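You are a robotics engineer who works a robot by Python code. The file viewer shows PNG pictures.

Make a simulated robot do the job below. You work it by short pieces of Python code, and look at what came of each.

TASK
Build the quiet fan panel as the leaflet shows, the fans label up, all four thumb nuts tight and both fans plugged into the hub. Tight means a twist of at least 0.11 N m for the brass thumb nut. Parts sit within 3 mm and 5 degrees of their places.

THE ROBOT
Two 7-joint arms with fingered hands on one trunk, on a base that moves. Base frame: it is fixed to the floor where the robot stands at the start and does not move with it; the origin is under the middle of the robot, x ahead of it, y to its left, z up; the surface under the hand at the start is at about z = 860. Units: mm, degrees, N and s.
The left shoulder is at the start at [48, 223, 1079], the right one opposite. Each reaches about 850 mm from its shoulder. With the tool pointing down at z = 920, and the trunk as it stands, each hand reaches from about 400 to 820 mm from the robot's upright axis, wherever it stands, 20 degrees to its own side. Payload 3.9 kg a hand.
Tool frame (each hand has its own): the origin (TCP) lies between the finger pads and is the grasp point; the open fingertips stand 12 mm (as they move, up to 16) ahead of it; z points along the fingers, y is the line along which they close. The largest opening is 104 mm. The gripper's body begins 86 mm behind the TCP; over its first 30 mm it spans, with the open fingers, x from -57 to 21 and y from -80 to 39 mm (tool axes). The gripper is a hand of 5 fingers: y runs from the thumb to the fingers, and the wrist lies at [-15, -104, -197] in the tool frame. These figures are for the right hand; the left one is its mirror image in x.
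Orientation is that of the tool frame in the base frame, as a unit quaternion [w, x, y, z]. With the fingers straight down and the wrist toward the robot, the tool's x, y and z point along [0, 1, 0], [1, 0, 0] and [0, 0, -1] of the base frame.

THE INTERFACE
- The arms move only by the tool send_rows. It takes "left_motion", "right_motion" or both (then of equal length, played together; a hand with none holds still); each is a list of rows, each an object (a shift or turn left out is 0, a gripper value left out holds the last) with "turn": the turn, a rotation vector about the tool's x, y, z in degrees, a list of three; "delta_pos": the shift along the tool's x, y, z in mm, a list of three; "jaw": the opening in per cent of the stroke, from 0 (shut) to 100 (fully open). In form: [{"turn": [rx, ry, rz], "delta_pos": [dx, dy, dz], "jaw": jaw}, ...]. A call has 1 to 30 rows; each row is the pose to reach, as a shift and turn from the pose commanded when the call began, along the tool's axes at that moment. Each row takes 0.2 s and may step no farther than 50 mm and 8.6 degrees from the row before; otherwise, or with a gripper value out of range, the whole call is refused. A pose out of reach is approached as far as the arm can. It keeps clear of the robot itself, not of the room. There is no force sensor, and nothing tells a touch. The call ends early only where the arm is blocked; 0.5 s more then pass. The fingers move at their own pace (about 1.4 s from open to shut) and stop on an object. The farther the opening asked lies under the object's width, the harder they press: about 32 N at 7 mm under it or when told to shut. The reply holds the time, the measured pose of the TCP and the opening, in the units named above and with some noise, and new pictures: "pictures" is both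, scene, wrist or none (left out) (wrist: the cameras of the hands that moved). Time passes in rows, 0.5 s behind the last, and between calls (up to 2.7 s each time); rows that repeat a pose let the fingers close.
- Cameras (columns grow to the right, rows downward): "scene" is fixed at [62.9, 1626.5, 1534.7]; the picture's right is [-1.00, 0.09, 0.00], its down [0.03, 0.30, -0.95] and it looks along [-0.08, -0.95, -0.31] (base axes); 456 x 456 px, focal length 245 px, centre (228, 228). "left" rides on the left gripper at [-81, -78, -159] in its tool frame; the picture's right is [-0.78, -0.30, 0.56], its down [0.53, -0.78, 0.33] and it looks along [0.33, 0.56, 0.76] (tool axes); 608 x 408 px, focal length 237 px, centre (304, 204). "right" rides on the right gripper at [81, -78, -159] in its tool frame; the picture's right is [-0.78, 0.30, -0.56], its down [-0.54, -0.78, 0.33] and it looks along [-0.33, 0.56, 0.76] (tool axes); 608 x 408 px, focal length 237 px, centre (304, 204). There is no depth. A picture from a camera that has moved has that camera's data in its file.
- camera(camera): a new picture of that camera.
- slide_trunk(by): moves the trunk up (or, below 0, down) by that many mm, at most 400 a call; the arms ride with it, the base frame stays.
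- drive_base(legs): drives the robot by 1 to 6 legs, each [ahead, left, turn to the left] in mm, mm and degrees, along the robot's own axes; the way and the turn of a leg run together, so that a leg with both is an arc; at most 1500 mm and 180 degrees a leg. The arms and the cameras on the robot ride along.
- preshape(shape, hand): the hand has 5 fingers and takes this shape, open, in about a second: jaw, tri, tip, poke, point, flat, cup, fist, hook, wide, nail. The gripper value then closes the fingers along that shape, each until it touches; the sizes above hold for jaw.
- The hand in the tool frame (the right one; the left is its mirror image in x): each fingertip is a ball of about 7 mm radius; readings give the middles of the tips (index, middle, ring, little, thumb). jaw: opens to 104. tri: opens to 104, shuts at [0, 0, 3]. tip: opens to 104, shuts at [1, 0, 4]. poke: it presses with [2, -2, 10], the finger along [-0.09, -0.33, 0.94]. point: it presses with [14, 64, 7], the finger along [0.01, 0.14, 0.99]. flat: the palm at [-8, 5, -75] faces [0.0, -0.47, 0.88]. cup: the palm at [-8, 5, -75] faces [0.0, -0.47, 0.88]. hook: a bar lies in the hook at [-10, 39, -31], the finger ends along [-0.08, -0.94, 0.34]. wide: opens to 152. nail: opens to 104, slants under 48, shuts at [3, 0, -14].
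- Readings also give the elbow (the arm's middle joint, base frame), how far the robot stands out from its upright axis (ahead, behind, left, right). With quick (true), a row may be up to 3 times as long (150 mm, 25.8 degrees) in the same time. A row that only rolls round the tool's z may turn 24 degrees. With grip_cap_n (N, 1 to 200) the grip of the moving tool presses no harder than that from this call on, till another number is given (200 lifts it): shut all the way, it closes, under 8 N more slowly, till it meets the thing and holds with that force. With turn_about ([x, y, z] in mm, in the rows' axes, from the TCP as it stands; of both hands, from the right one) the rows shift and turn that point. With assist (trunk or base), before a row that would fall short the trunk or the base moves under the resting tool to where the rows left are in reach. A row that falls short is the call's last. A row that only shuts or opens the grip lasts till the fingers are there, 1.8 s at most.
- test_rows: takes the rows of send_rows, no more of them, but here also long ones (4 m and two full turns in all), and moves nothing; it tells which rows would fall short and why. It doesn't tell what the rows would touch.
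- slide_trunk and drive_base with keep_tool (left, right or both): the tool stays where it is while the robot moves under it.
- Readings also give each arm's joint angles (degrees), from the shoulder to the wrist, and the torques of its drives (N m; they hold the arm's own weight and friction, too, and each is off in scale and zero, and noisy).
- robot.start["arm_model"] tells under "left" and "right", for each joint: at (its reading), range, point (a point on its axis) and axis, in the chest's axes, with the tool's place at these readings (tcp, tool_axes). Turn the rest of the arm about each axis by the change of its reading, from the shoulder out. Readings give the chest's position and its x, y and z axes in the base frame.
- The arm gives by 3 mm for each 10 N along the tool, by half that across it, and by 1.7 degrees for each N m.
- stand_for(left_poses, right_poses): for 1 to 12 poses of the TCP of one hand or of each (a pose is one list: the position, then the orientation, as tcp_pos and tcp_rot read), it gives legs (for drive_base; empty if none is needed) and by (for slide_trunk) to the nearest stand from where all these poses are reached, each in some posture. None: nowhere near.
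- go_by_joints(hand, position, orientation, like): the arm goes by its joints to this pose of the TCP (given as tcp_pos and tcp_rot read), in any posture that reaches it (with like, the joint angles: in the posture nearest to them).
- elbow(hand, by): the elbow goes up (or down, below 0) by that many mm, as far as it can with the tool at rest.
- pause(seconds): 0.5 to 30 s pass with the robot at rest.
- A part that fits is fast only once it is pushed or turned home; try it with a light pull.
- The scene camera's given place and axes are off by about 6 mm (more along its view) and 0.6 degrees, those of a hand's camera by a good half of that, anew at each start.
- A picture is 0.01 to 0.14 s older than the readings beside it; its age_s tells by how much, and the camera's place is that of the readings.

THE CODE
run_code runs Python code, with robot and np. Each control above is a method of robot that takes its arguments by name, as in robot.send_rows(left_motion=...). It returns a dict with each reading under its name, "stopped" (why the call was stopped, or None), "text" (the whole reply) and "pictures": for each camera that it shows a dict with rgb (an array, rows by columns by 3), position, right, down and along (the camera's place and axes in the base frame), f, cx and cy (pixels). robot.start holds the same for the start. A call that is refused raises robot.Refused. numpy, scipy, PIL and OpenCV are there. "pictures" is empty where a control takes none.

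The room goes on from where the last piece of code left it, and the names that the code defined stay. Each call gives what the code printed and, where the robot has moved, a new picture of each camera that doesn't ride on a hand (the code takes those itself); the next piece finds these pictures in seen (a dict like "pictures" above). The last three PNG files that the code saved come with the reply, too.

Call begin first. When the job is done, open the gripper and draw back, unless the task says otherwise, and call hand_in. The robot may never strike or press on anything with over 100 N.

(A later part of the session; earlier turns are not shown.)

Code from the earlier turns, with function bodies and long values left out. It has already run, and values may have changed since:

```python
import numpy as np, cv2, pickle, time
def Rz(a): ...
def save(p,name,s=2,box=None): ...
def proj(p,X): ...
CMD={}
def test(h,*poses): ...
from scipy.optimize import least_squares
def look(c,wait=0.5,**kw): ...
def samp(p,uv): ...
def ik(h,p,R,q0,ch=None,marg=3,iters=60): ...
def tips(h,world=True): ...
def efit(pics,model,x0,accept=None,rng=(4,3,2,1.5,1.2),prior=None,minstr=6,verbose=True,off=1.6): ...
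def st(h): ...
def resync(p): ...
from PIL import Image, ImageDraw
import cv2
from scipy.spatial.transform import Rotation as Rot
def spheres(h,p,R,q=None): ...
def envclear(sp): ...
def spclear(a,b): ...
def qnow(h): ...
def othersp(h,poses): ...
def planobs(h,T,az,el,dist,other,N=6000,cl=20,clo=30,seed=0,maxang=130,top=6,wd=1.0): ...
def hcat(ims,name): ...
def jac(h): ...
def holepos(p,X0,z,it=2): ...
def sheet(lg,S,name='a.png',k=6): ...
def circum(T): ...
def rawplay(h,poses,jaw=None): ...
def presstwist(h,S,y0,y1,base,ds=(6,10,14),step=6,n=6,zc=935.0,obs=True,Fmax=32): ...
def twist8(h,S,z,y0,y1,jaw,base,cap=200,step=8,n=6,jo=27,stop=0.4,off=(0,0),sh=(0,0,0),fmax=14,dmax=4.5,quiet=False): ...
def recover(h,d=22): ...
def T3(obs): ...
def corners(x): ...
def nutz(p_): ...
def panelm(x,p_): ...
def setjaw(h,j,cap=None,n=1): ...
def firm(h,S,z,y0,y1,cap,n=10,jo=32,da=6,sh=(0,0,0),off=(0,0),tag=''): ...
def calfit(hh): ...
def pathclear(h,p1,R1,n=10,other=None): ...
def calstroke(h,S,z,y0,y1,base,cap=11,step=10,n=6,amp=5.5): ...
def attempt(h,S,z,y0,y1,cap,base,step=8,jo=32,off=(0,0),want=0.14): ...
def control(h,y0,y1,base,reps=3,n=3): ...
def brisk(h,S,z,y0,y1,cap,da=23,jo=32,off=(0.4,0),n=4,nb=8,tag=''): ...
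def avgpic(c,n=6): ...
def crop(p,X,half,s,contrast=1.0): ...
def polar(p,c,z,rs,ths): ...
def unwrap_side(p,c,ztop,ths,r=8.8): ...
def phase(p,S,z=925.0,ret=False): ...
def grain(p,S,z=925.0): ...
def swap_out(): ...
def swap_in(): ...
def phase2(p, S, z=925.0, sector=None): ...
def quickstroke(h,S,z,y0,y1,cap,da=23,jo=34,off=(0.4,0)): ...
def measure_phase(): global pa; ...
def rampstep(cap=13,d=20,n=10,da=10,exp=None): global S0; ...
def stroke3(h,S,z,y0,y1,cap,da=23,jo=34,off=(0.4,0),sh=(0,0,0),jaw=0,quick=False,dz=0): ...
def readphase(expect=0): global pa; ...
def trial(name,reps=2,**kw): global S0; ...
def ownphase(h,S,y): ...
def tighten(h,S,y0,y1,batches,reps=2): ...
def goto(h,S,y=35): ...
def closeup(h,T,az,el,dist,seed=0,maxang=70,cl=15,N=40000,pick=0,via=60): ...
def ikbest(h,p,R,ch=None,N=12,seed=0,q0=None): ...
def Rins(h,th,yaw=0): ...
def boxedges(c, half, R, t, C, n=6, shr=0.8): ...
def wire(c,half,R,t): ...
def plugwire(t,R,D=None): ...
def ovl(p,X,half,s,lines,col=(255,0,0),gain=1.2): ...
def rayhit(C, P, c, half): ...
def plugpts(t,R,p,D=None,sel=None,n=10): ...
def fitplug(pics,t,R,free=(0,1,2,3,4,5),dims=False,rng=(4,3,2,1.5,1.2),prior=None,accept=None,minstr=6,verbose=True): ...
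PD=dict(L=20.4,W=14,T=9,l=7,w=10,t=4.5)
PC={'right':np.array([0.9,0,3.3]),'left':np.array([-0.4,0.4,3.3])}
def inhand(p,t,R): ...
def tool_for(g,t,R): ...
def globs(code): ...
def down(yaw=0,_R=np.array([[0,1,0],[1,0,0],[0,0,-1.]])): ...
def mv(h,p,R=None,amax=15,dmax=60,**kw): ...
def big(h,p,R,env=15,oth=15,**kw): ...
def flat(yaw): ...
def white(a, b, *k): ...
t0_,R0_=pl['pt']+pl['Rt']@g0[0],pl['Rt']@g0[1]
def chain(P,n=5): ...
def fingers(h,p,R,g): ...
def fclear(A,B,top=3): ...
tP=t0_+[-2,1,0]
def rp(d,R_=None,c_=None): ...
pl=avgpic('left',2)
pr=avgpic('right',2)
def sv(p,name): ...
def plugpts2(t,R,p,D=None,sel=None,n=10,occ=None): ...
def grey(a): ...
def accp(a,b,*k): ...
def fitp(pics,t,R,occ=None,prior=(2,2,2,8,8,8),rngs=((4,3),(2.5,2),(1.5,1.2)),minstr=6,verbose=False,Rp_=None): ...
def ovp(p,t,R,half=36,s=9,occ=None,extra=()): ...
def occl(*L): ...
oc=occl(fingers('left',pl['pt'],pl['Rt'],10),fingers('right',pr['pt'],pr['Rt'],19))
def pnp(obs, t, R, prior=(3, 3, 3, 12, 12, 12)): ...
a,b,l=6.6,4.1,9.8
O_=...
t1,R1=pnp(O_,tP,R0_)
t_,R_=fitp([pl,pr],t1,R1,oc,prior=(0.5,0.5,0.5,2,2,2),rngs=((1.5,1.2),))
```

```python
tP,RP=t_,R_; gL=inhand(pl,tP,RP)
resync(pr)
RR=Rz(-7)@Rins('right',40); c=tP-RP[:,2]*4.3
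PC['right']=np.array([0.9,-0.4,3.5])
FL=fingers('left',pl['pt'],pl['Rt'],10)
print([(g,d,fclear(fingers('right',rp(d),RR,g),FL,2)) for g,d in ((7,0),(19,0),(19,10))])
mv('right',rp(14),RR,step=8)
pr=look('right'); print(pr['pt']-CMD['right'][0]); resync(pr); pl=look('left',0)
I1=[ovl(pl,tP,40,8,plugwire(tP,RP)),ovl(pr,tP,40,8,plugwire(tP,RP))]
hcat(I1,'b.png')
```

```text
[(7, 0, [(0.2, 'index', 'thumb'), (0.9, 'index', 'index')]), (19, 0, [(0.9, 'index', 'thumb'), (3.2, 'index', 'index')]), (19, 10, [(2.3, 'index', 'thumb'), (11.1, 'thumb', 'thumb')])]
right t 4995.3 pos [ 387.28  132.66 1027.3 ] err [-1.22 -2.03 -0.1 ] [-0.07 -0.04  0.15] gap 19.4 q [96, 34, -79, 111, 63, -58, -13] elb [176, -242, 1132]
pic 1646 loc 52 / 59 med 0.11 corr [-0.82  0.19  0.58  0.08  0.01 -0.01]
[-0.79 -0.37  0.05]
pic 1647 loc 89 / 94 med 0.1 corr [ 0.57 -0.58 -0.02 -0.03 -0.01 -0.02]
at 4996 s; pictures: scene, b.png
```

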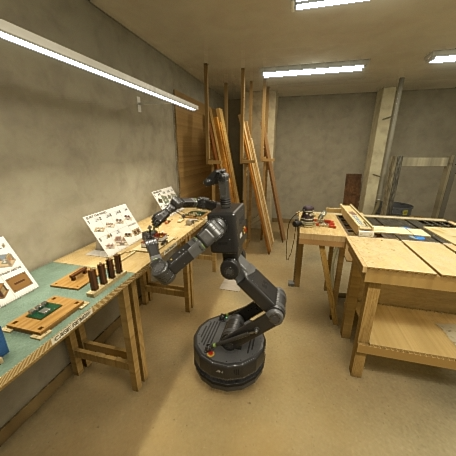

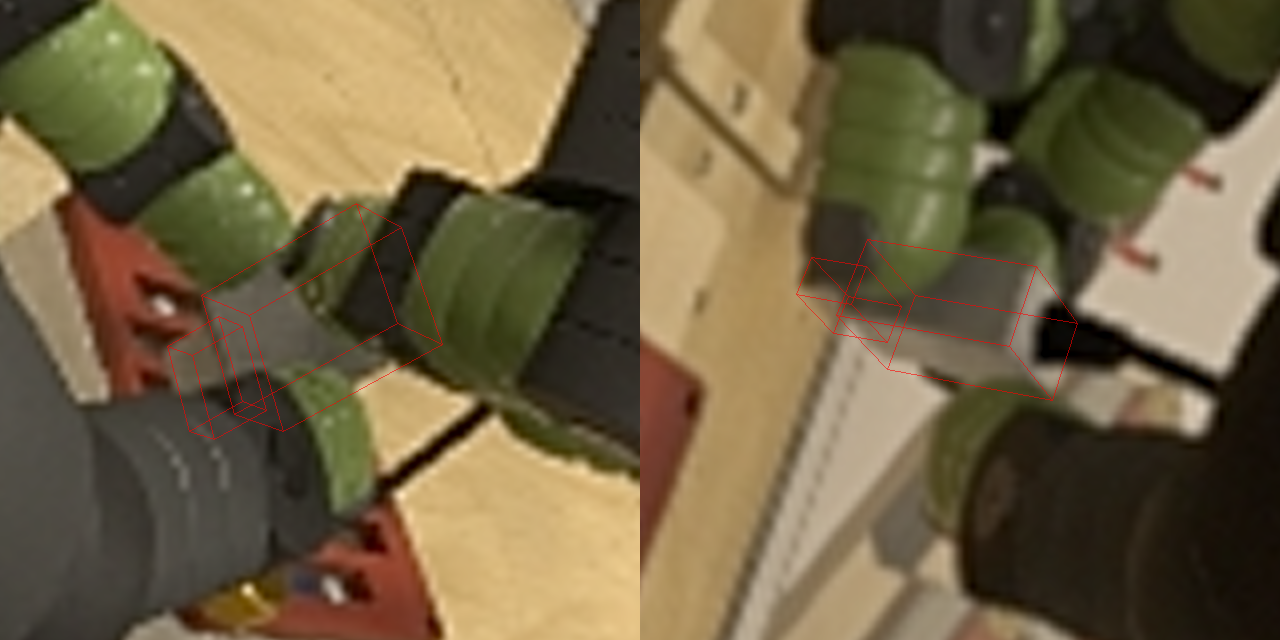

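```python
mv('right',rp(5),RR,step=3)
pr=look('right'); print(pr['pt']-CMD['right'][0]); resync(pr)
mv('right',rp(0),RR,step=2)
pr=look('right'); print(pr['pt']-CMD['right'][0]); pl=look('left',0); print(tips('left',False)[[0,4]],tips('right',False)[[0,4]])
tn,Rn=pl['pt']+pl['Rt']@gL[0],pl['Rt']@gL[1]; print(tn)
hcat([ovl(pl,tP,40,8,plugwire(tn,Rn)),ovl(pr,tP,40,8,plugwire(tn,Rn))],'b.png'); save(pr,'a.png')
```

```text
right t 4997.0 pos [ 394.69  132.48 1020.  ] err [ 0.44 -1.51 -0.5 ] [-0.04  0.18 -0.33] gap 19.4 q [95, 34, -79, 110, 62, -58, -13] elb [175, -239, 1125]
pic 1648 loc 46 / 58 med 0.09 corr [-0.64  0.32 -0.15 -0.    0.03 -0.01]
[ 0.41 -0.82 -0.19]
right t 4998.3 pos [ 394.9   134.26 1016.  ] err [-2.54  0.66 -0.67] [-0.09  0.17  0.13] gap 19.4 q [95, 34, -79, 110, 62, -57, -14] elb [176, -241, 1125]
pic 1649 loc 45 / 53 med 0.13 corr [-0.16  0.71  0.32 -0.03  0.1   0.  ]
[-0.57  0.26 -0.14]
pic 1650 loc 88 / 93 med 0.1 corr [ 0.55 -0.57 -0.04 -0.03 -0.01 -0.01]
[[ -1.4  10.9   4.6]
 [  0.1 -12.7   3.7]] [[  0.2  17.3   4.2]
 [  0.  -18.    3.7]]
[ 399.01  133.07 1009.08]
at 4999 s; pictures: scene, b.png, a.png
```

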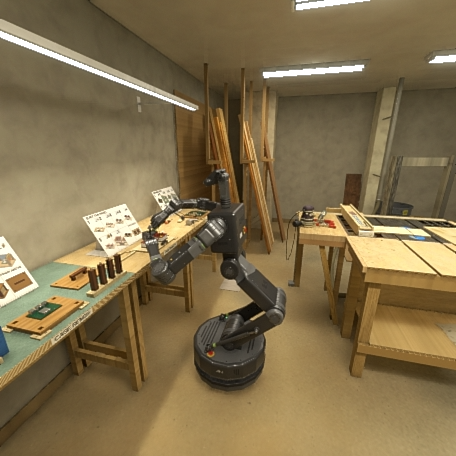

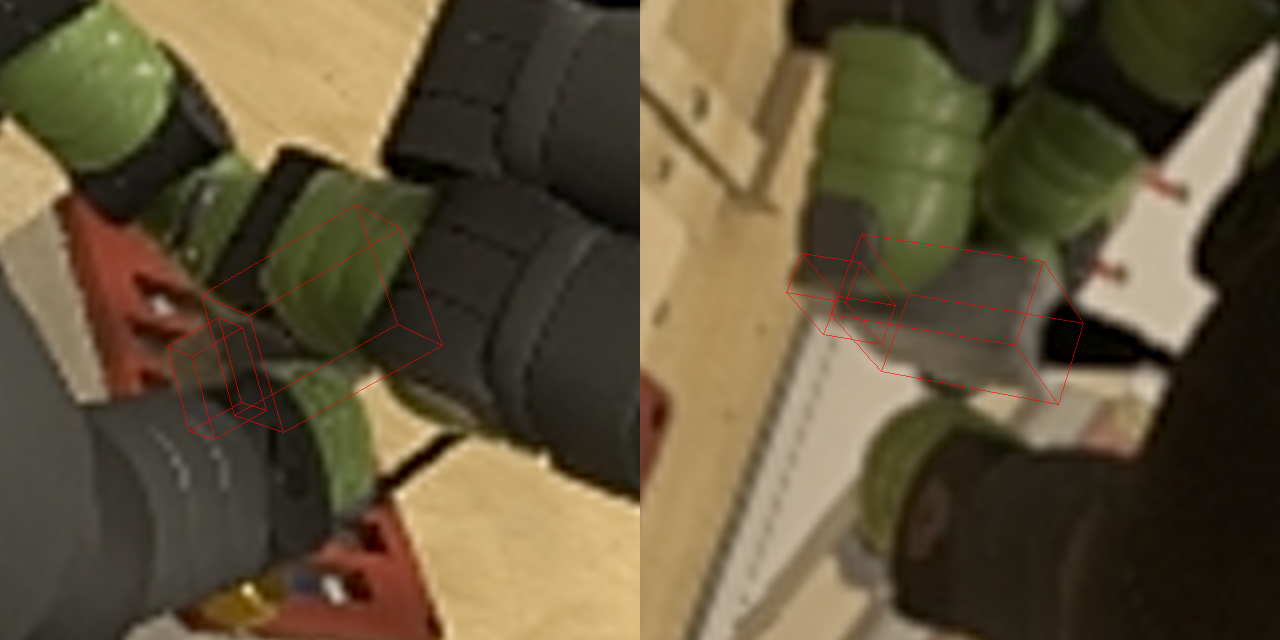

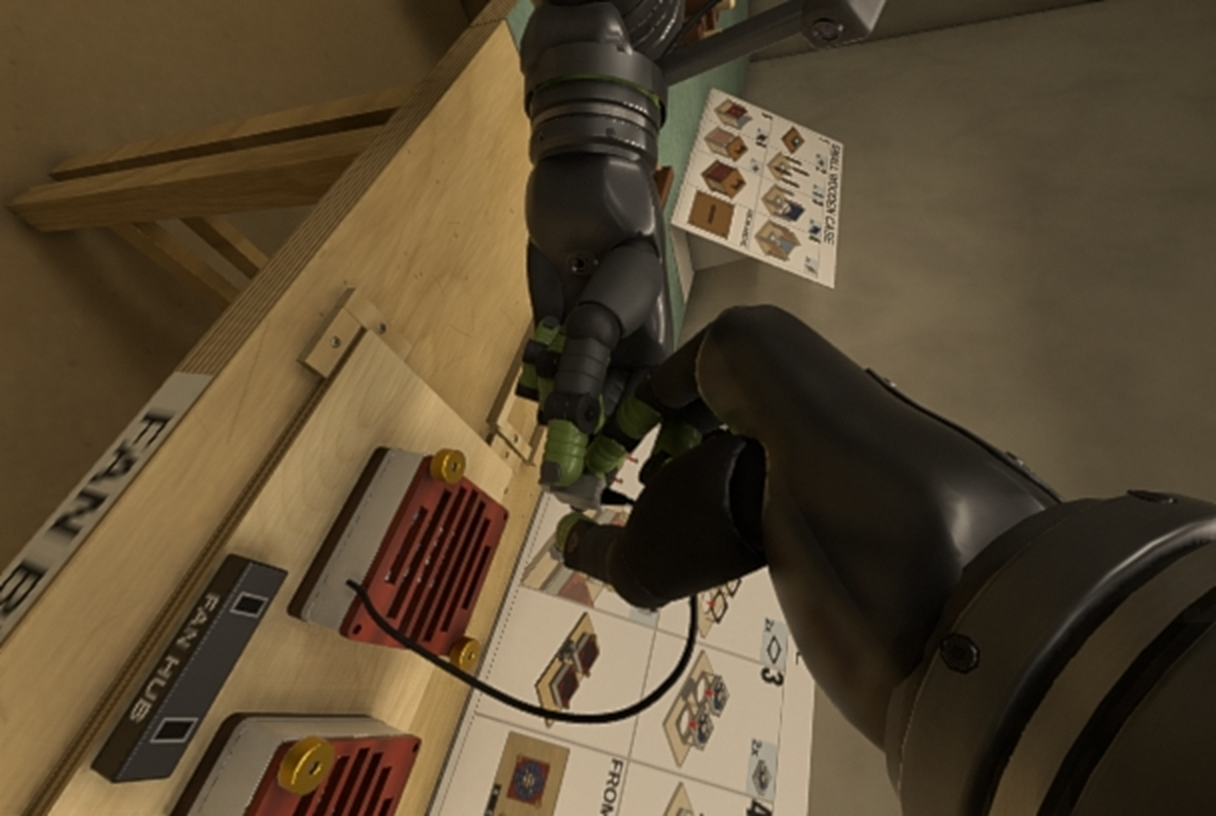

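```python
FR=fingers('right',pr['pt'],pr['Rt'],7)
print([(dy,dz,fclear(FR,fingers('left',pl['pt']+[0,dy,dz],pl['Rt'],21),2)) for dy,dz in ((0,0),(5,-2),(12,-5),(25,-8),(40,-8))])
setjaw('right',0,cap=7,n=1); setjaw('right',0,n=3); st('right'); print(tips('right',False)[[0,4]],tips('left',False)[[0,4]])
pr=look('right'); hcat([ovl(pr,tP,40,8,plugwire(tn,Rn))],'b.png')
```

```text
[(0, 0, [(3.2, 'index', 'thumb'), (5.8, 'index', 'index')]), (5, -2, [(4.6, 'index', 'thumb'), (5.6, 'index', 'index')]), (12, -5, [(6.8, 'index', 'thumb'), (7.7, 'index', 'index')]), (25, -8, [(11.8, 'index', 'thumb'), (15.0, 'index', 'index')]), (40, -8, [(18.9, 'index', 'thumb'), (24.9, 'index', 'index')])]
right t 5000.9 pos [ 395.11  134.55 1015.8 ] err [-2.33  0.95 -0.87] [-0.09  0.17  0.13] gap 6.7 q [95, 34, -79, 110, 62, -57, -14] elb [176, -241, 1125]
[[  1.4   8.1   4.4]
 [ -0.2 -11.3   2.1]] [[ -1.4  10.9   4.6]
 [  0.1 -12.7   3.7]]
pic 1651 loc 48 / 58 med 0.14 corr [-0.16  0.65  0.39 -0.03  0.12  0.01]
at 5001 s; pictures: scene, b.png
```

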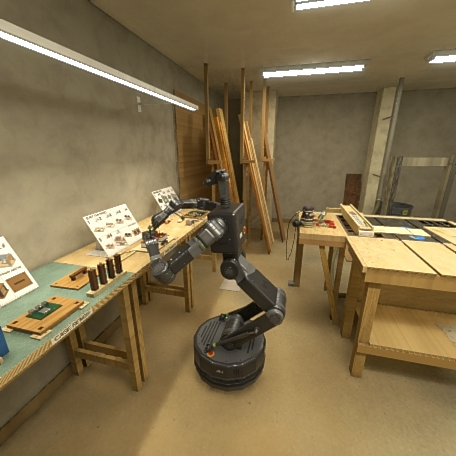

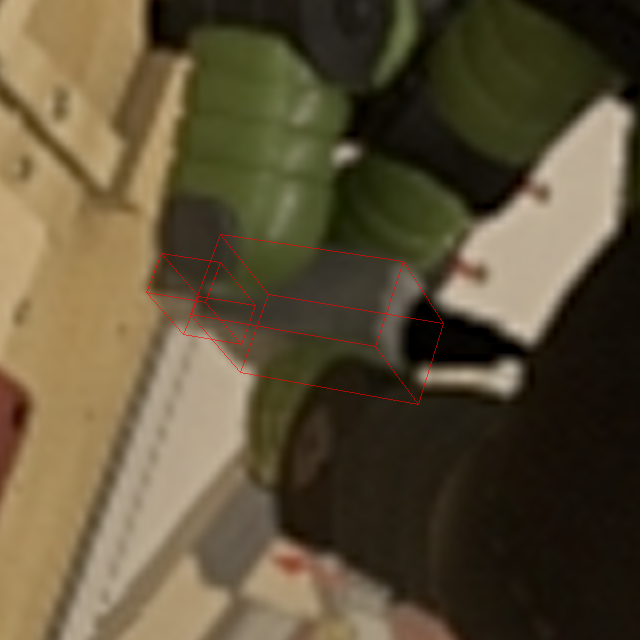

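```python
setjaw('right',0,cap=10,n=2)
setjaw('left',21,n=2); st('left')
resync(pl)
p0=CMD['left'][0].copy()
rawplay('left',[(p0+[0,dy,dz],CMD['left'][1]) for dy,dz in ((2,-1),(5,-2),(9,-4),(14,-5),(20,-7),(28,-8),(38,-8),(50,-8))])
pl=avgpic('left',2); pr=avgpic('right',2); print(tips('right',False)[[0,4]]); st('right')
sv(pl,'a.png')
oc=occl(fingers('right',pr['pt'],pr['Rt'],6))
hcat([ovl(pl,tP,27,12,plugwire(tn,Rz(-5)@Rn)),ovl(pr,tP,27,12,plugwire(tn,Rz(-5)@Rn))],'b.png')
```

```text
left t 5004.8 pos [ 398.96  140.63 1004.4 ] err [-1.13  0.42  0.05] [ 0.   -0.04  0.  ] gap 24.3 q [50, 38, -54, 104, 66, -12, 82] elb [97, 563, 942]
[[  0.3   8.1   4.4]
 [ -0.6 -11.7   2.4]]
right t 5008.8 pos [ 395.95  135.17 1016.3 ] err [-1.49  1.58 -0.37] [-0.09  0.17  0.13] gap 4.9 q [95, 34, -79, 110, 62, -57, -14] elb [176, -241, 1125]
at 5009 s; pictures: scene, a.png, b.png
```

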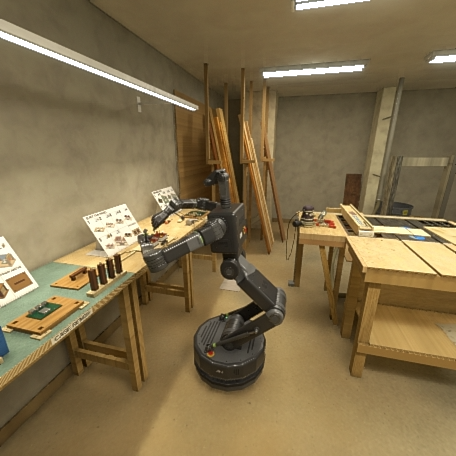

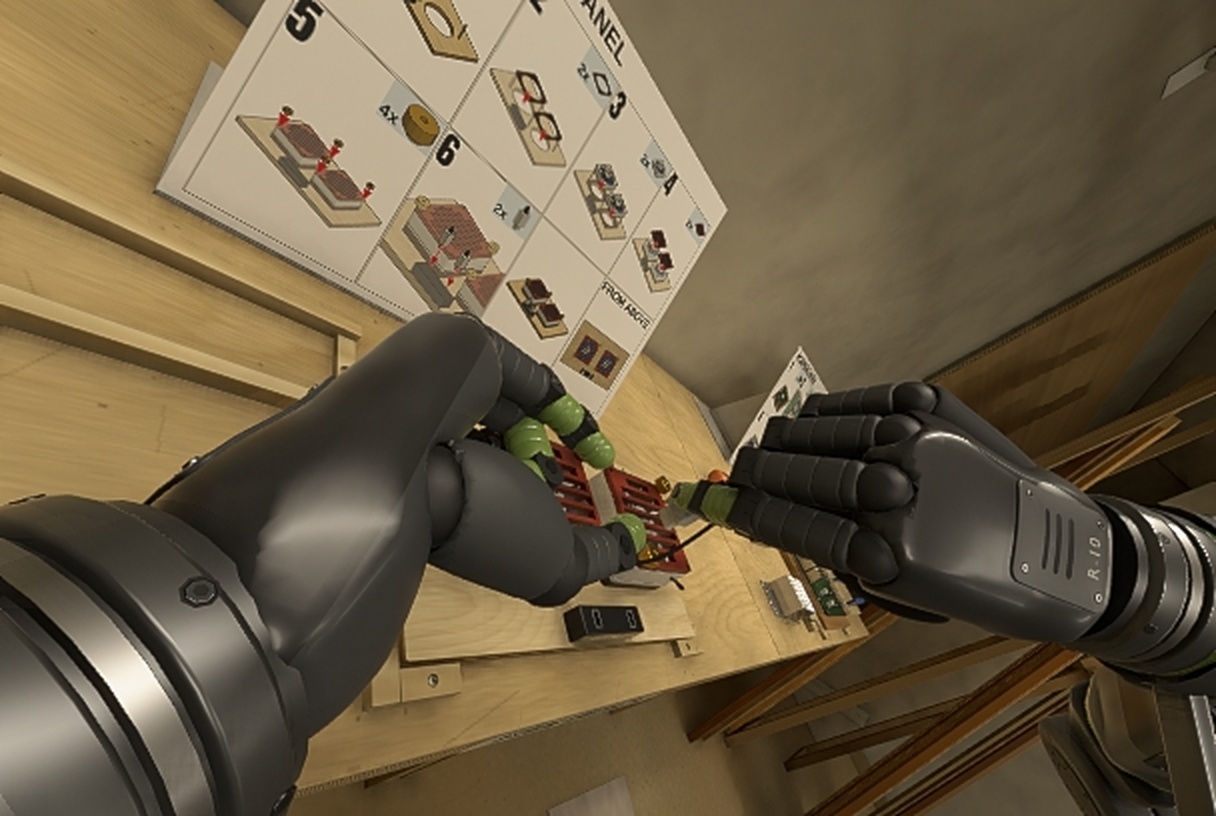

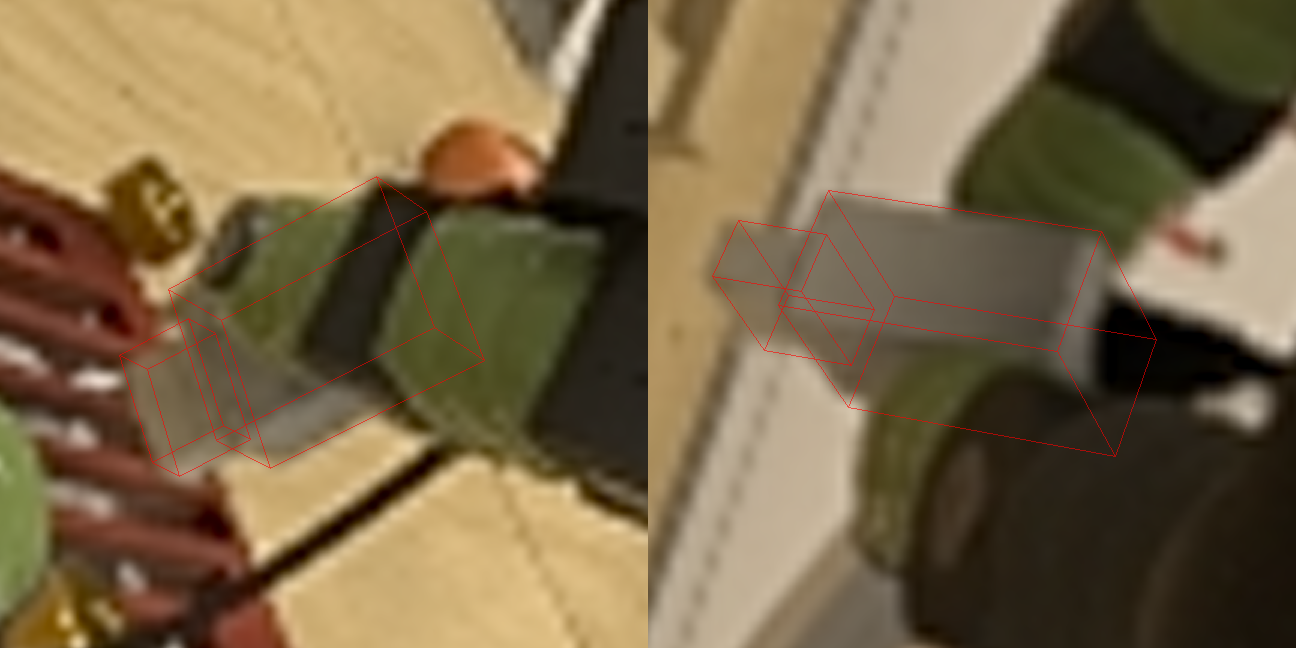

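```python
t_,R_=fitp([pl,pr],tn,Rz(-5)@Rn,oc,prior=(1,1,1,4,4,4),rngs=((2,1.5),(1.5,1.2))); print(t_,np.degrees(Rot.from_matrix(R_@R0_.T).as_rotvec()))
gR=inhand(pr,t_,R_); print(gR)
RS=Rz(-0.3)@np.diag([-1,1,-1.]); SB=np.array([387.6,57.8,888.0])
def ins(h,S,g,hgt,dxy=(0,0),Rs=None):
    Rs=RS if Rs is None else Rs
    return tool_for(g,S+[dxy[0],dxy[1],hgt]-Rs[:,2]*(PD['L']/2+PD['l']),Rs)
print(ins('right',SB,gR,10))
resync(pl); resync(pr)
oth=othersp('right',[ins('right',SB,gR,40),ins('right',SB,gR,-7)])
res=planobs('left',SB+[0,0,6],(85,125),(10,25),(130,210),oth,N=30000,cl=20,clo=30,maxang=100,top=8,wd=0.6)
hcat([ovp(pl,t_,R_,27,12),ovp(pr,t_,R_,27,12)],'b.png')
```

```text
fit [ 0.06  0.05 -0.02 -0.12  0.15 -0.13] n [13, 38] med 0.15 inl 0.91 sd [0.2  0.15 0.19 0.81 0.85 1.27]
[ 398.47  133.03 1008.74] [-2.23  1.01 -2.69]
(array([ 3.74, -1.04,  7.1 ]), array([[ 0.75,  0.08,  0.65],
       [-0.07,  1.  , -0.04],
       [-0.66, -0.02,  0.76]]))
(array([385.83,  58.67, 923.05]), array([[-0.75,  0.08,  0.66],
       [ 0.08,  1.  , -0.02],
       [-0.65,  0.04, -0.76]]))
0 p [269.   8. 818.] z [-0.1  -0.99  0.01] D 132 az 124 el 13 uv 194 -124 ang 60 q [ 37.  21. -60. 102.  55. -43. 125.] cl 24 33 elb [ 73. 472. 860.]
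1 p [278.  -8. 856.] z [-0.01 -0.98  0.2 ] D 134 az 121 el 14 uv 141 -103 ang 66 q [ 33.  17. -55. 102.  57. -39. 129.] cl 23 37 elb [ 59. 453. 845.]
2 p [256.  31. 848.] z [-0.27 -0.96  0.05] D 133 az 109 el 21 uv 166 -117 ang 71 q [ 61.  29. -82. 101.  92. -35. 117.] cl 28 31 elb [146. 517. 958.]
3 p [275. -14. 901.] z [-0.06 -0.91  0.41] D 134 az 118 el 16 uv 81 -138 ang 69 q [ 43.  21. -67. 100.  80. -20. 119.] cl 24 37 elb [ 96. 476. 879.]
4 p [268.  -6. 878.] z [-0.06 -0.96  0.28] D 133 az 118 el 16 uv 128 -124 ang 71 q [ 42.  22. -63. 102.  72. -32. 128.] cl 30 35 elb [ 91. 478. 876.]
5 p [247.  33. 837.] z [-0.31 -0.95  0.08] D 136 az 112 el 15 uv 197 -141 ang 68 q [ 60.  30. -85. 100.  97. -30. 107.] cl 29 39 elb [140. 522. 954.]
6 p [245.  13. 856.] z [-0.17 -0.97  0.16] D 131 az 115 el 13 uv 216 -127 ang 77 q [ 52.  27. -75. 103.  85. -35. 127.] cl 25 35 elb [123. 506. 921.]
7 p [257.  17. 836.] z [-0.08 -1.    0.03] D 131 az 115 el 13 uv 240 -70 ang 79 q [ 45.  24. -65. 104.  69. -49. 140.] cl 26 35 elb [103. 488. 891.]
482 cands
at 5009 s; pictures: b.png
```

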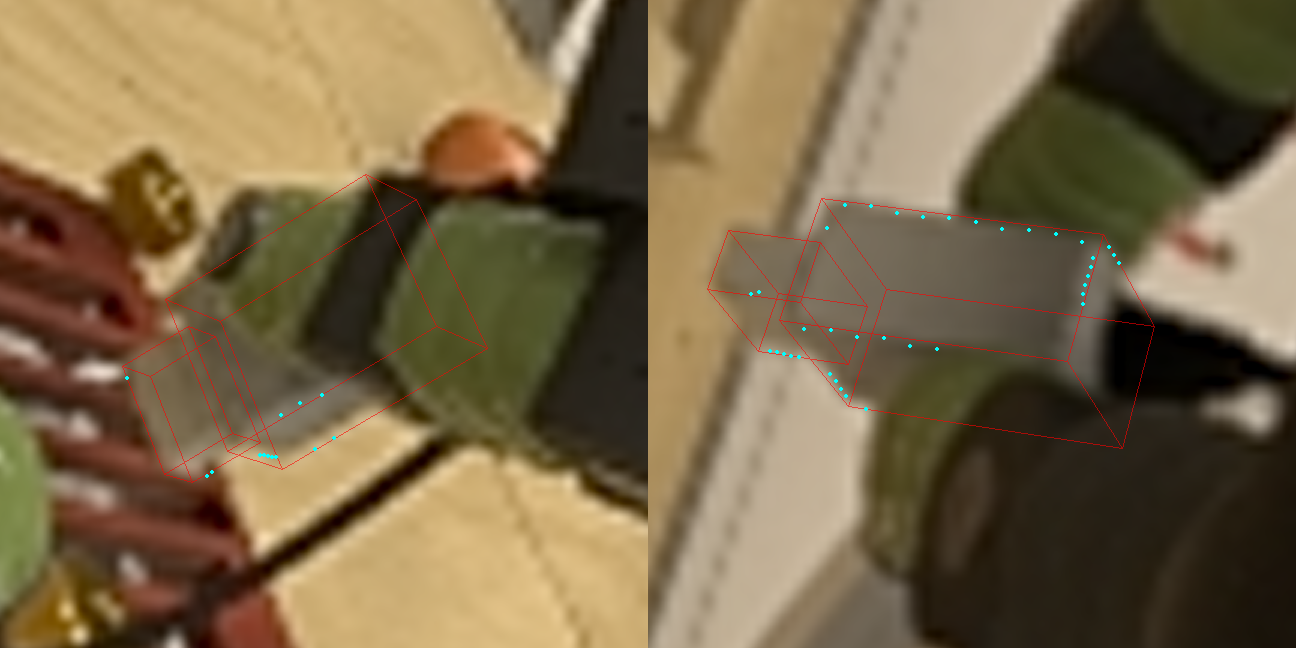

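```python
res=planobs('left',SB+[0,0,6],(88,125),(10,25),(140,220),oth,N=40000,cl=22,clo=70,maxang=110,top=12,wd=0.5)
```

```text
0 p [255.  24. 867.] z [-0.16 -0.95  0.25] D 176 az 123 el 13 uv 91 -139 ang 53 q [ 40.  28. -67. 105.  72. -20. 109.] cl 29 75 elb [ 74. 513. 880.]
1 p [268.  49. 816.] z [-0.03 -1.   -0.04] D 173 az 121 el 13 uv 188 -80 ang 58 q [ 31.  25. -54. 109.  48. -47. 127.] cl 28 72 elb [ 43. 495. 852.]
2 p [250.  34. 854.] z [-0.17 -0.96  0.23] D 177 az 120 el 10 uv 129 -133 ang 57 q [ 43.  31. -71. 105.  77. -20. 110.] cl 36 81 elb [ 82. 526. 895.]
3 p [251.  61. 817.] z [-0.2  -0.98 -0.03] D 187 az 122 el 12 uv 159 -136 ang 49 q [ 40.  33. -67. 108.  61. -31. 112.] cl 27 84 elb [ 70. 537. 893.]
4 p [276.  44. 833.] z [ 0.03 -1.    0.07] D 180 az 120 el 12 uv 156 -62 ang 59 q [ 27.  22. -50. 109.  47. -44. 128.] cl 24 82 elb [ 26. 482. 838.]
5 p [242.  35. 856.] z [-0.07 -0.99  0.15] D 172 az 120 el 13 uv 186 -115 ang 70 q [ 39.  29. -63. 111.  65. -39. 134.] cl 42 71 elb [ 73. 515. 880.]
6 p [252.  77. 833.] z [-0.31 -0.95  0.02] D 180 az 110 el 15 uv 171 -114 ang 61 q [ 62.  38. -87. 104.  97. -26.  99.] cl 23 80 elb [127. 557. 972.]
7 p [275.  54. 803.] z [ 0.17 -0.97 -0.16] D 173 az 122 el 12 uv 240 -2 ang 71 q [ 24.  15. -46. 112.  34. -67. 142.] cl 40 72 elb [ 16. 446. 822.]
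8 p [258.  72. 815.] z [-0.18 -0.98 -0.04] D 185 az 117 el 12 uv 191 -99 ang 55 q [ 43.  34. -68. 108.  65. -35. 117.] cl 26 85 elb [ 79. 544. 904.]
9 p [259.  70. 812.] z [-0.08 -0.99 -0.14] D 185 az 122 el 16 uv 195 -93 ang 56 q [ 35.  29. -58. 112.  48. -49. 127.] cl 31 77 elb [ 54. 520. 870.]
10 p [272.  57. 820.] z [ 0.03 -1.   -0.03] D 174 az 114 el 11 uv 208 -24 ang 70 q [ 35.  26. -55. 109.  54. -51. 138.] cl 33 77 elb [ 58. 502. 863.]
11 p [265.  42. 846.] z [-0.03 -1.    0.06] D 189 az 125 el 16 uv 119 -99 ang 51 q [ 27.  23. -51. 112.  46. -42. 123.] cl 26 80 elb [ 26. 490. 841.]
291 cands
at 5009 s; pictures: none, as the robot has not moved
```

```python
pO,RO,qO=res[6]
big('left',[330,250,975],CMD['left'][1],oth=-15)
pi_,Ri_=ins('right',SB,gR,70); print(pi_)
big('right',pi_,Ri_,step=15,env=10)
pi_,Ri_=ins('right',SB,gR,30)
mv('right',pi_,Ri_,step=10)
big('left',[255,200,900],RO,step=25)
big('left',pO,RO,step=25)
pl=avgpic('left',2); pr=avgpic('right',2); print(pl['nloc'],pr['nloc']); sv(pl,'a.png'); sv(pr,'b.png')
```

```text
path env 44 other 7 ok True
left t 5009.9 pos [326.77 250.68 973.6 ] err [-3.23  0.68 -1.4 ] [ 0.08 -0.01  0.19] gap 24.3 q [68, 66, -90, 115, 67, 16, 92] elb [32, 664, 1052]
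[385.83  58.67 983.05]
path env 43 other 75 ok True
right t 5011.6 pos [386.14  58.6  981.9 ] err [ 0.31 -0.07 -1.15] [ 0.53 -0.21  0.2 ] gap 5.9 q [89, 49, -80, 116, 66, -46, -24] elb [119, -311, 1102]
right t 5012.8 pos [384.89  59.42 944.3 ] err [-0.94  0.75  1.25] [ 0.34 -0.12  0.01] gap 5.9 q [84, 50, -82, 116, 60, -43, -23] elb [119, -313, 1080]
path env 1 other 104 ok False
Traceback (most recent call last):
  File "code265", line 7, in <module>
    big('left',[255,200,900],RO,step=25)
    ~~~^^^^^^^^^^^^^^^^^^^^^^^^^^^^^^^^^
  File "code240", line 8, in big
    assert a>=env and b>=oth,('clearance',a,b)
           ^^^^^^^^^^^^^^^^^
AssertionError: ('clearance', np.float64(0.9409730912526868), np.float64(104.02946479654486))
at 5013 s; pictures: scene
```

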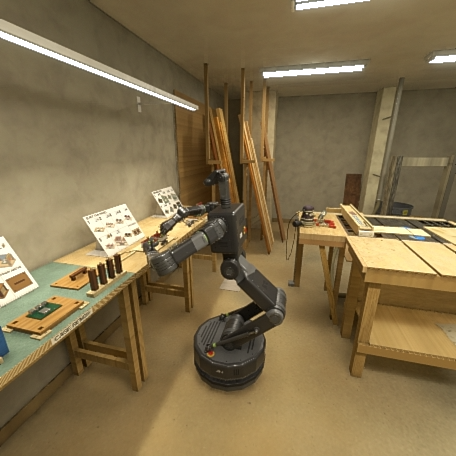

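```python
pl=look('left'); pr=look('right',0); sv(pl,'a.png'); sv(pr,'b.png')
res=planobs('left',SB+[0,0,6],(88,122),(10,28),(140,230),oth,N=40000,cl=22,clo=55,maxang=130,top=14,wd=0.5)
for k,(p_,R_,q_) in enumerate(res): print(k,end=' '); pathclear('left',p_,R_)
```

```text
pic 1656 loc 33 / 33 med 0.11 corr [ 0.09 -0.54  0.18  0.03  0.02  0.01]
pic 1657 loc 43 / 47 med 0.12 corr [-0.33  1.    0.27 -0.04  0.04 -0.05]
0 p [254.  31. 862.] z [-0.26 -0.95  0.2 ] D 157 az 114 el 17 uv 116 -136 ang 61 q [ 56.  31. -81. 102.  99. -21.  99.] cl 26 56 elb [123. 527. 938.]
1 p [245.  45. 835.] z [-0.3  -0.95  0.11] D 156 az 114 el 11 uv 187 -141 ang 64 q [ 57.  33. -83. 101.  98. -26. 100.] cl 27 60 elb [123. 534. 945.]
2 p [252.  69. 802.] z [-0.25 -0.95 -0.18] D 161 az 119 el 16 uv 233 -134 ang 59 q [ 48.  32. -70. 106.  65. -46. 118.] cl 26 55 elb [ 98. 530. 913.]
3 p [281.  23. 870.] z [-0.02 -0.98  0.21] D 154 az 110 el 15 uv 123 -64 ang 72 q [ 39.  23. -57. 104.  70. -40. 130.] cl 24 55 elb [ 76. 487. 869.]
4 p [245.  42. 857.] z [-0.25 -0.94  0.21] D 159 az 112 el 12 uv 166 -130 ang 69 q [ 62.  33. -89. 102. 113. -20.  96.] cl 27 64 elb [136. 537. 966.]
5 p [267.  41. 867.] z [-0.17 -0.98  0.08] D 159 az 108 el 23 uv 126 -91 ang 69 q [ 54.  31. -72. 105.  82. -37. 125.] cl 26 56 elb [121. 525. 934.]
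6 p [246.  31. 834.] z [-0.06 -1.    0.05] D 159 az 121 el 11 uv 236 -98 ang 72 q [ 34.  23. -56. 109.  60. -50. 133.] cl 34 60 elb [ 56. 489. 857.]
7 p [244.  62. 824.] z [-0.31 -0.95  0.05] D 170 az 114 el 11 uv 196 -139 ang 60 q [ 57.  35. -84. 103.  94. -25.  99.] cl 30 73 elb [118. 546. 950.]
8 p [252.  58. 873.] z [-0.28 -0.95  0.14] D 147 az 96 el 15 uv 192 -67 ang 89 q [ 78.  32. -99.  98. 134. -34. 102.] cl 24 56 elb [ 170.  531. 1031.]
9 p [256.  61. 820.] z [-0.17 -0.98 -0.09] D 170 az 117 el 16 uv 199 -101 ang 61 q [ 42.  30. -63. 108.  62. -46. 123.] cl 32 66 elb [ 80. 524. 893.]
10 p [251.  35. 876.] z [-0.13 -0.98  0.17] D 156 az 110 el 17 uv 165 -102 ang 79 q [ 55.  31. -74. 106.  88. -35. 129.] cl 41 56 elb [121. 527. 936.]
11 p [252.  35. 890.] z [-0.22 -0.95  0.21] D 165 az 112 el 23 uv 100 -135 ang 68 q [ 53.  31. -72. 106.  91. -31. 114.] cl 36 57 elb [115. 528. 930.]
12 p [245.  31. 850.] z [-0.03 -1.    0.02] D 160 az 120 el 17 uv 217 -94 ang 77 q [ 38.  24. -57. 111.  60. -55. 143.] cl 48 55 elb [ 73. 489. 868.]
13 p [257.  93. 823.] z [-0.3  -0.93 -0.21] D 168 az 107 el 22 uv 224 -84 ang 69 q [ 58.  35. -75. 106.  80. -51. 120.] cl 22 61 elb [124. 545. 957.]
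660 cands
0 path env -15 other 59 ok True
1 path env -15 other 71 ok True
2 path env -16 other 62 ok True
3 path env -17 other 47 ok True
4 path env -12 other 65 ok True
5 path env -12 other 56 ok True
6 path env -8 other 68 ok True
7 path env -16 other 78 ok True
8 path env -7 other 63 ok False
9 path env -15 other 72 ok True
10 path env -4 other 56 ok True
11 path env -4 other 52 ok True
12 path env -2 other 63 ok True
13 path env -14 other 63 ok True
at 5013 s; pictures: scene, a.png, b.png
```

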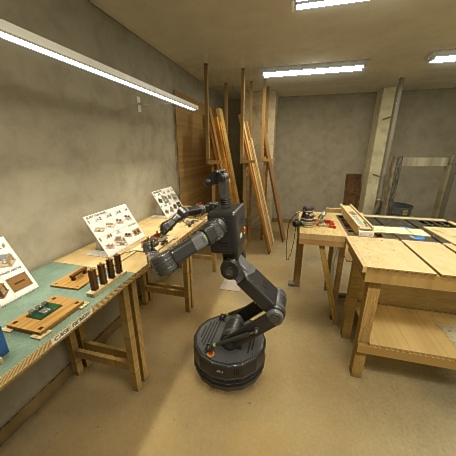

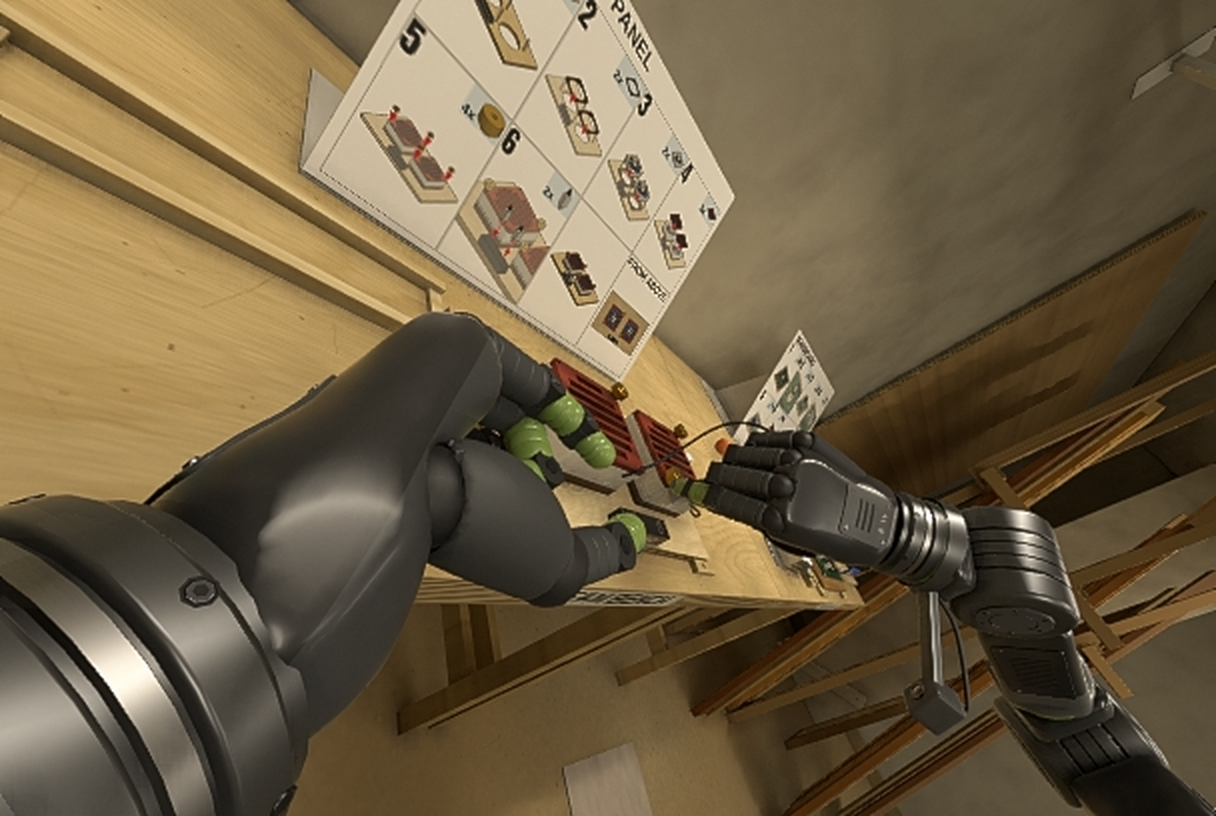

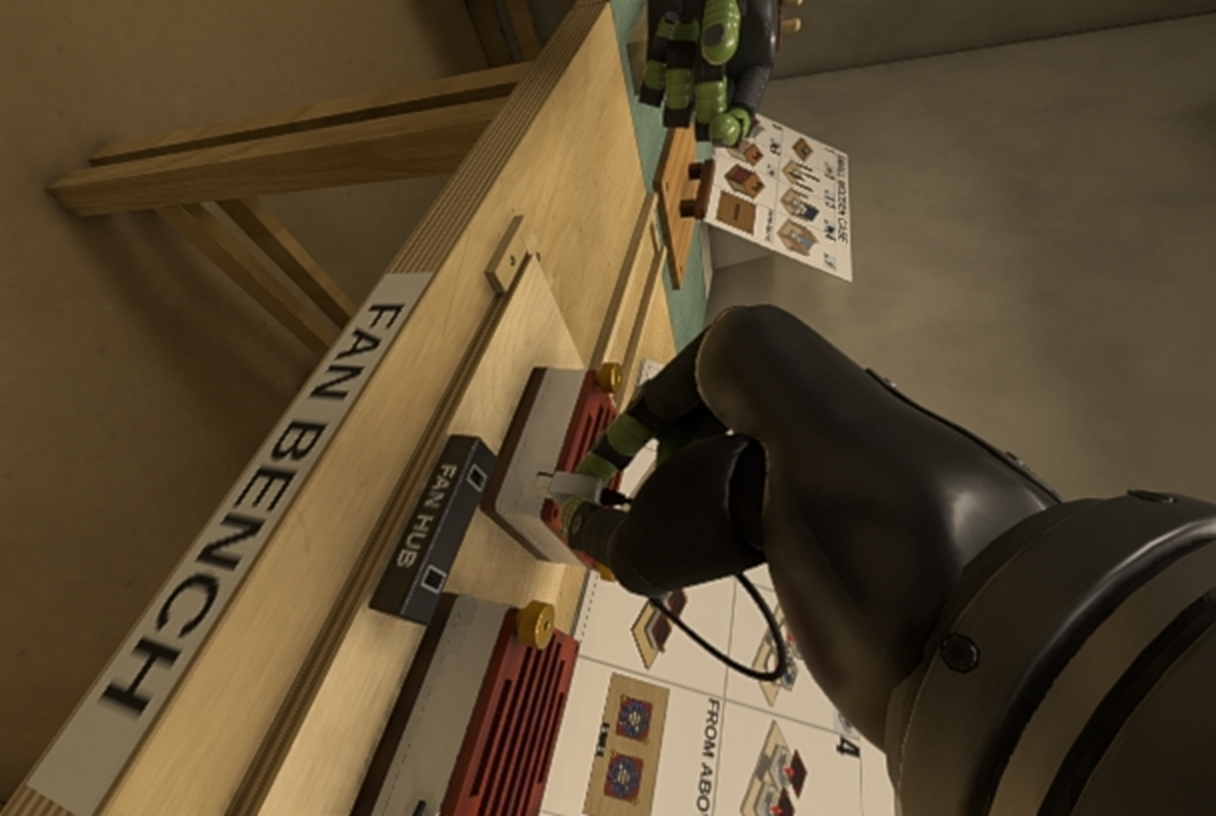

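```python
def seg(h,p0,R0_,q,p1,R1,other,n=8):
    sl=Rot.from_matrix(R0_.T@R1).as_rotvec(); e=o=1e9
    for t in np.linspace(0,1,n+1)[1:]:
        p_=p0*(1-t)+p1*t; R_=R0_@Rot.from_rotvec(sl*t).as_matrix(); q,ok=ik(h,p_,R_,q)
        if not ok: return -99,-99,q
        sp=spheres(h,p_,R_,q); e=min(e,envclear(sp)); o=min(o,spclear(sp,other))
    return e,o,q
def via(h,p1,R1,N=60,seed=0,sd=60):
    o='left' if h=='right' else 'right'; other=spheres(o,*CMD[o],qnow(o)); g=np.random.default_rng(seed); p0,Ra_=CMD[h]; best=None
    sl=Rot.from_matrix(Ra_.T@R1).as_rotvec()
    for k in range(N):
        t=g.uniform(0.2,0.8); pm=p0*(1-t)+p1*t+g.normal(0,sd,3)+[0,0,25]; Rm=Ra_@Rot.from_rotvec(sl*g.uniform(0,1)).as_matrix()
        e1,o1,q=seg(h,p0,Ra_,qnow(h),pm,Rm,other)
        if e1<10: continue
        e2,o2,q=seg(h,pm,Rm,q,p1,R1,other); sc=min(e1,e2,o1-15,o2-15)
        if best is None or sc>best[0]+0.5: best=(sc,pm,Rm)
    print('via',best[0],best[1]); return best
pO,RO,qO=res[10]
b=via('left',pO,RO)
print(test('left',(b[1],b[2]),(pO,RO)))
```

```text
via 41.044737154833 [204.61 104.94 972.85]
every row is in reach
left fingertips at the last pose, as now bent (base frame): [[247.0, -61.0, 856.0], [260.0, -7.0, 868.0], [250.0, 8.0, 866.0], [243.0, 19.0, 863.0], [243.0, -51.0, 893.0]]
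at 5013 s; pictures: scene
```

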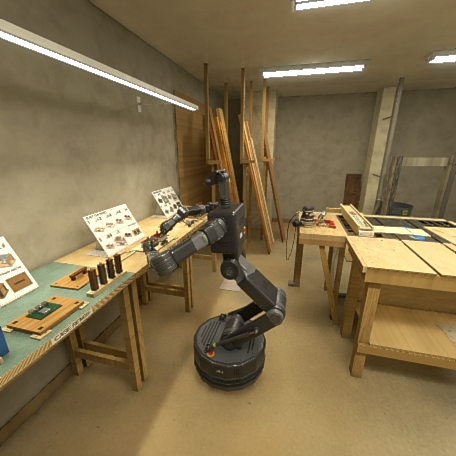

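```python
resync(pr)
big('left',b[1],b[2],step=25); big('left',pO,RO,step=20)
pi_,Ri_=ins('right',SB,gR,8)
mv('right',pi_,Ri_,step=6)
pl=avgpic('left',2); pr=avgpic('right',2); print(pl['nloc'],pr['nloc']); sv(pl,'a.png')
def sock(S,w=13.2,t=8.2):
    return [S+np.array([[w/2,t/2,0],[-w/2,t/2,0],[-w/2,-t/2,0],[w/2,-t/2,0],[w/2,t/2,0]])@Rz(-0.3).T]
tn,Rn=pr['pt']+pr['Rt']@gR[0],pr['Rt']@gR[1]
hcat([ovl(pl,SB+[0,0,12],40,8,plugwire(tn,Rn)+sock(SB)),ovl(pr,SB+[0,0,12],32,10,plugwire(tn,Rn)+sock(SB))],'b.png')
```

```text
path env 44 other 68 ok True
left t 5016.1 pos [204.78 104.01 971.8 ] err [ 0.17 -0.93 -1.05] [ 0.38  0.09 -0.12] gap 24.3 q [89, 48, -114, 139, 158, 34, 29] elb [125, 600, 1086]
path env 41 other 64 ok True
left t 5018.9 pos [249.8   34.09 872.6 ] err [-1.52 -0.52 -3.42] [ 0.27 -0.14 -0.23] gap 24.3 q [87, 29, -115, 107, 154, -6, 83] elb [188, 513, 1073]
right t 5020.0 pos [383.75  58.16 919.6 ] err [-2.08 -0.51 -1.45] [-0.06 -0.18  0.1 ] gap 4.8 q [82, 49, -82, 116, 56, -42, -22] elb [115, -312, 1071]
0 35
at 5022 s; pictures: scene, a.png, b.png
```

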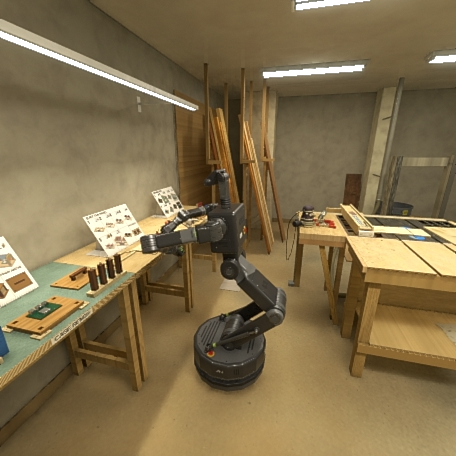

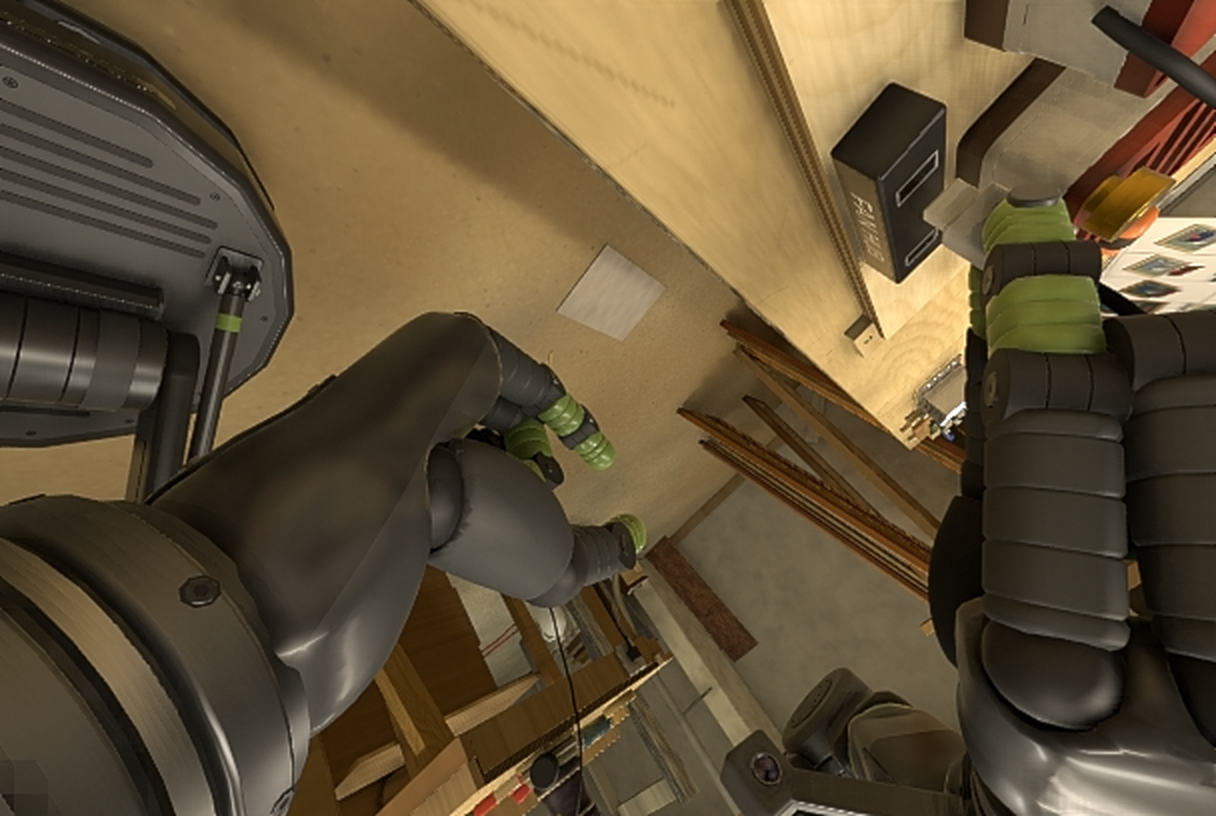

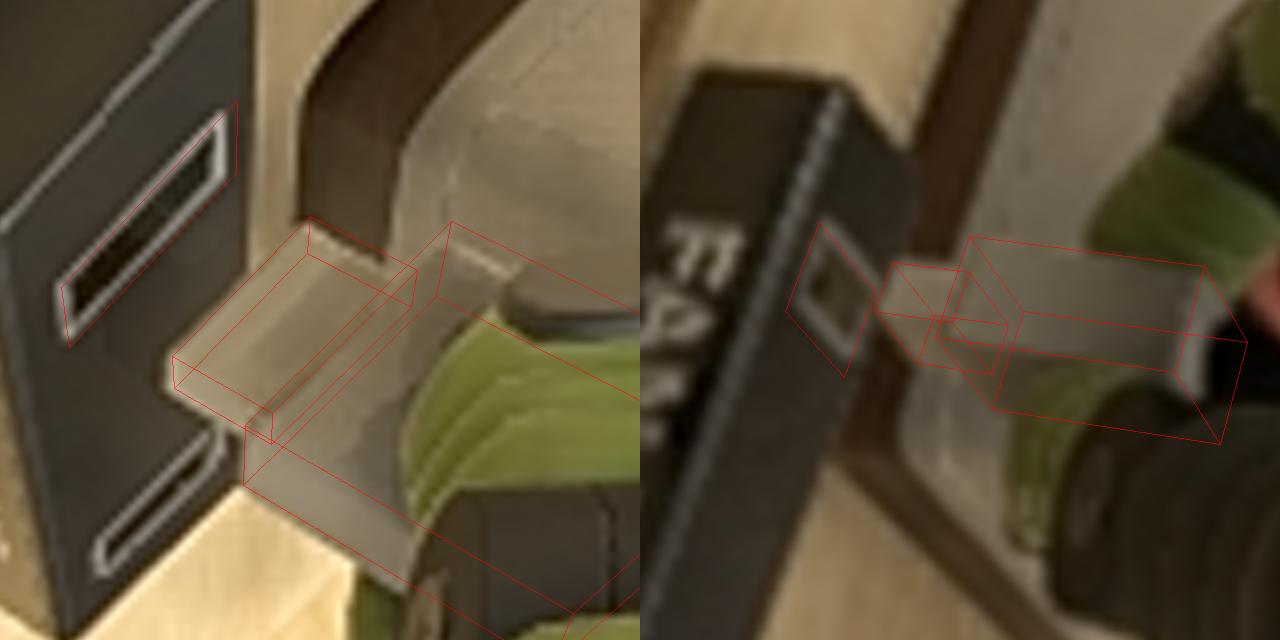

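```python
def rimpts(S,w=12.1,t=7.1):
    c=np.array([[w/2,t/2,0],[-w/2,t/2,0],[-w/2,-t/2,0],[w/2,-t/2,0],[w/2,t/2,0]])
    return S+np.concatenate([[a+(b-a)*u for u in np.linspace(0,1,16,endpoint=False)] for a,b in zip(c[:-1],c[1:])])@Rz(-0.3).T
def locsock(p,S,rng=4,plug=None,verbose=True):
    X=rimpts(S)
    if plug is not None:
        t,R=plug; C=R.T@(p['position']-t); Xl=(X-t)@R
        k=~(rayhit(C,Xl,np.zeros(3),np.array([PD['W'],PD['T'],PD['L']])/2+1.2)<1.02)&~(rayhit(C,Xl,np.array([0,0,PD['L']/2+PD['l']/2]),np.array([PD['w'],PD['t'],PD['l']])/2+1.0)<1.02); X=X[k]
    uv=proj(p,X); g=p['rgb'].astype(np.float32)[...,2]; g=cv2.GaussianBlur(g,(0,0),0.5)-cv2.GaussianBlur(g,(0,0),1.8)
    ds=np.arange(-rng,rng+0.01,0.1); DU,DV=np.meshgrid(ds,ds)
    U=(uv[None,:,0]+DU.reshape(-1,1)-0.5).astype(np.float32); V=(uv[None,:,1]+DV.reshape(-1,1)-0.5).astype(np.float32)
    sc=cv2.remap(g,U+OFF_,V+OFF_,cv2.INTER_CUBIC).mean(1); k=sc.argmax(); d=np.array([DU.ravel()[k],DV.ravel()[k]])
    z=(S-p['position'])@p['along']; sh=-(p['right']*d[0]+p['down']*d[1])*z/237.4
    p['position']=p['position']+sh
    if 'pt' in p: p['pt']=p['pt']+sh
    if verbose: print('rim',p['cam'],d.round(2),'score %.1f'%sc[k],'n',len(X),'shift',sh.round(2))
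    return sh
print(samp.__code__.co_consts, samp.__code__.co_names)
tst={'rgb':np.tile(np.arange(608,dtype=np.float32)[None,:,None],(408,1,3))}
print(samp(tst,np.array([[[100.0,50.0]]])))
```

```text
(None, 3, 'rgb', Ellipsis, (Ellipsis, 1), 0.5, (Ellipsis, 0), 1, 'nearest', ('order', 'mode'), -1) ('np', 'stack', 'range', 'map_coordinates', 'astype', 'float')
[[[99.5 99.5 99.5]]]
at 5022 s; pictures: none, as the robot has not moved
```

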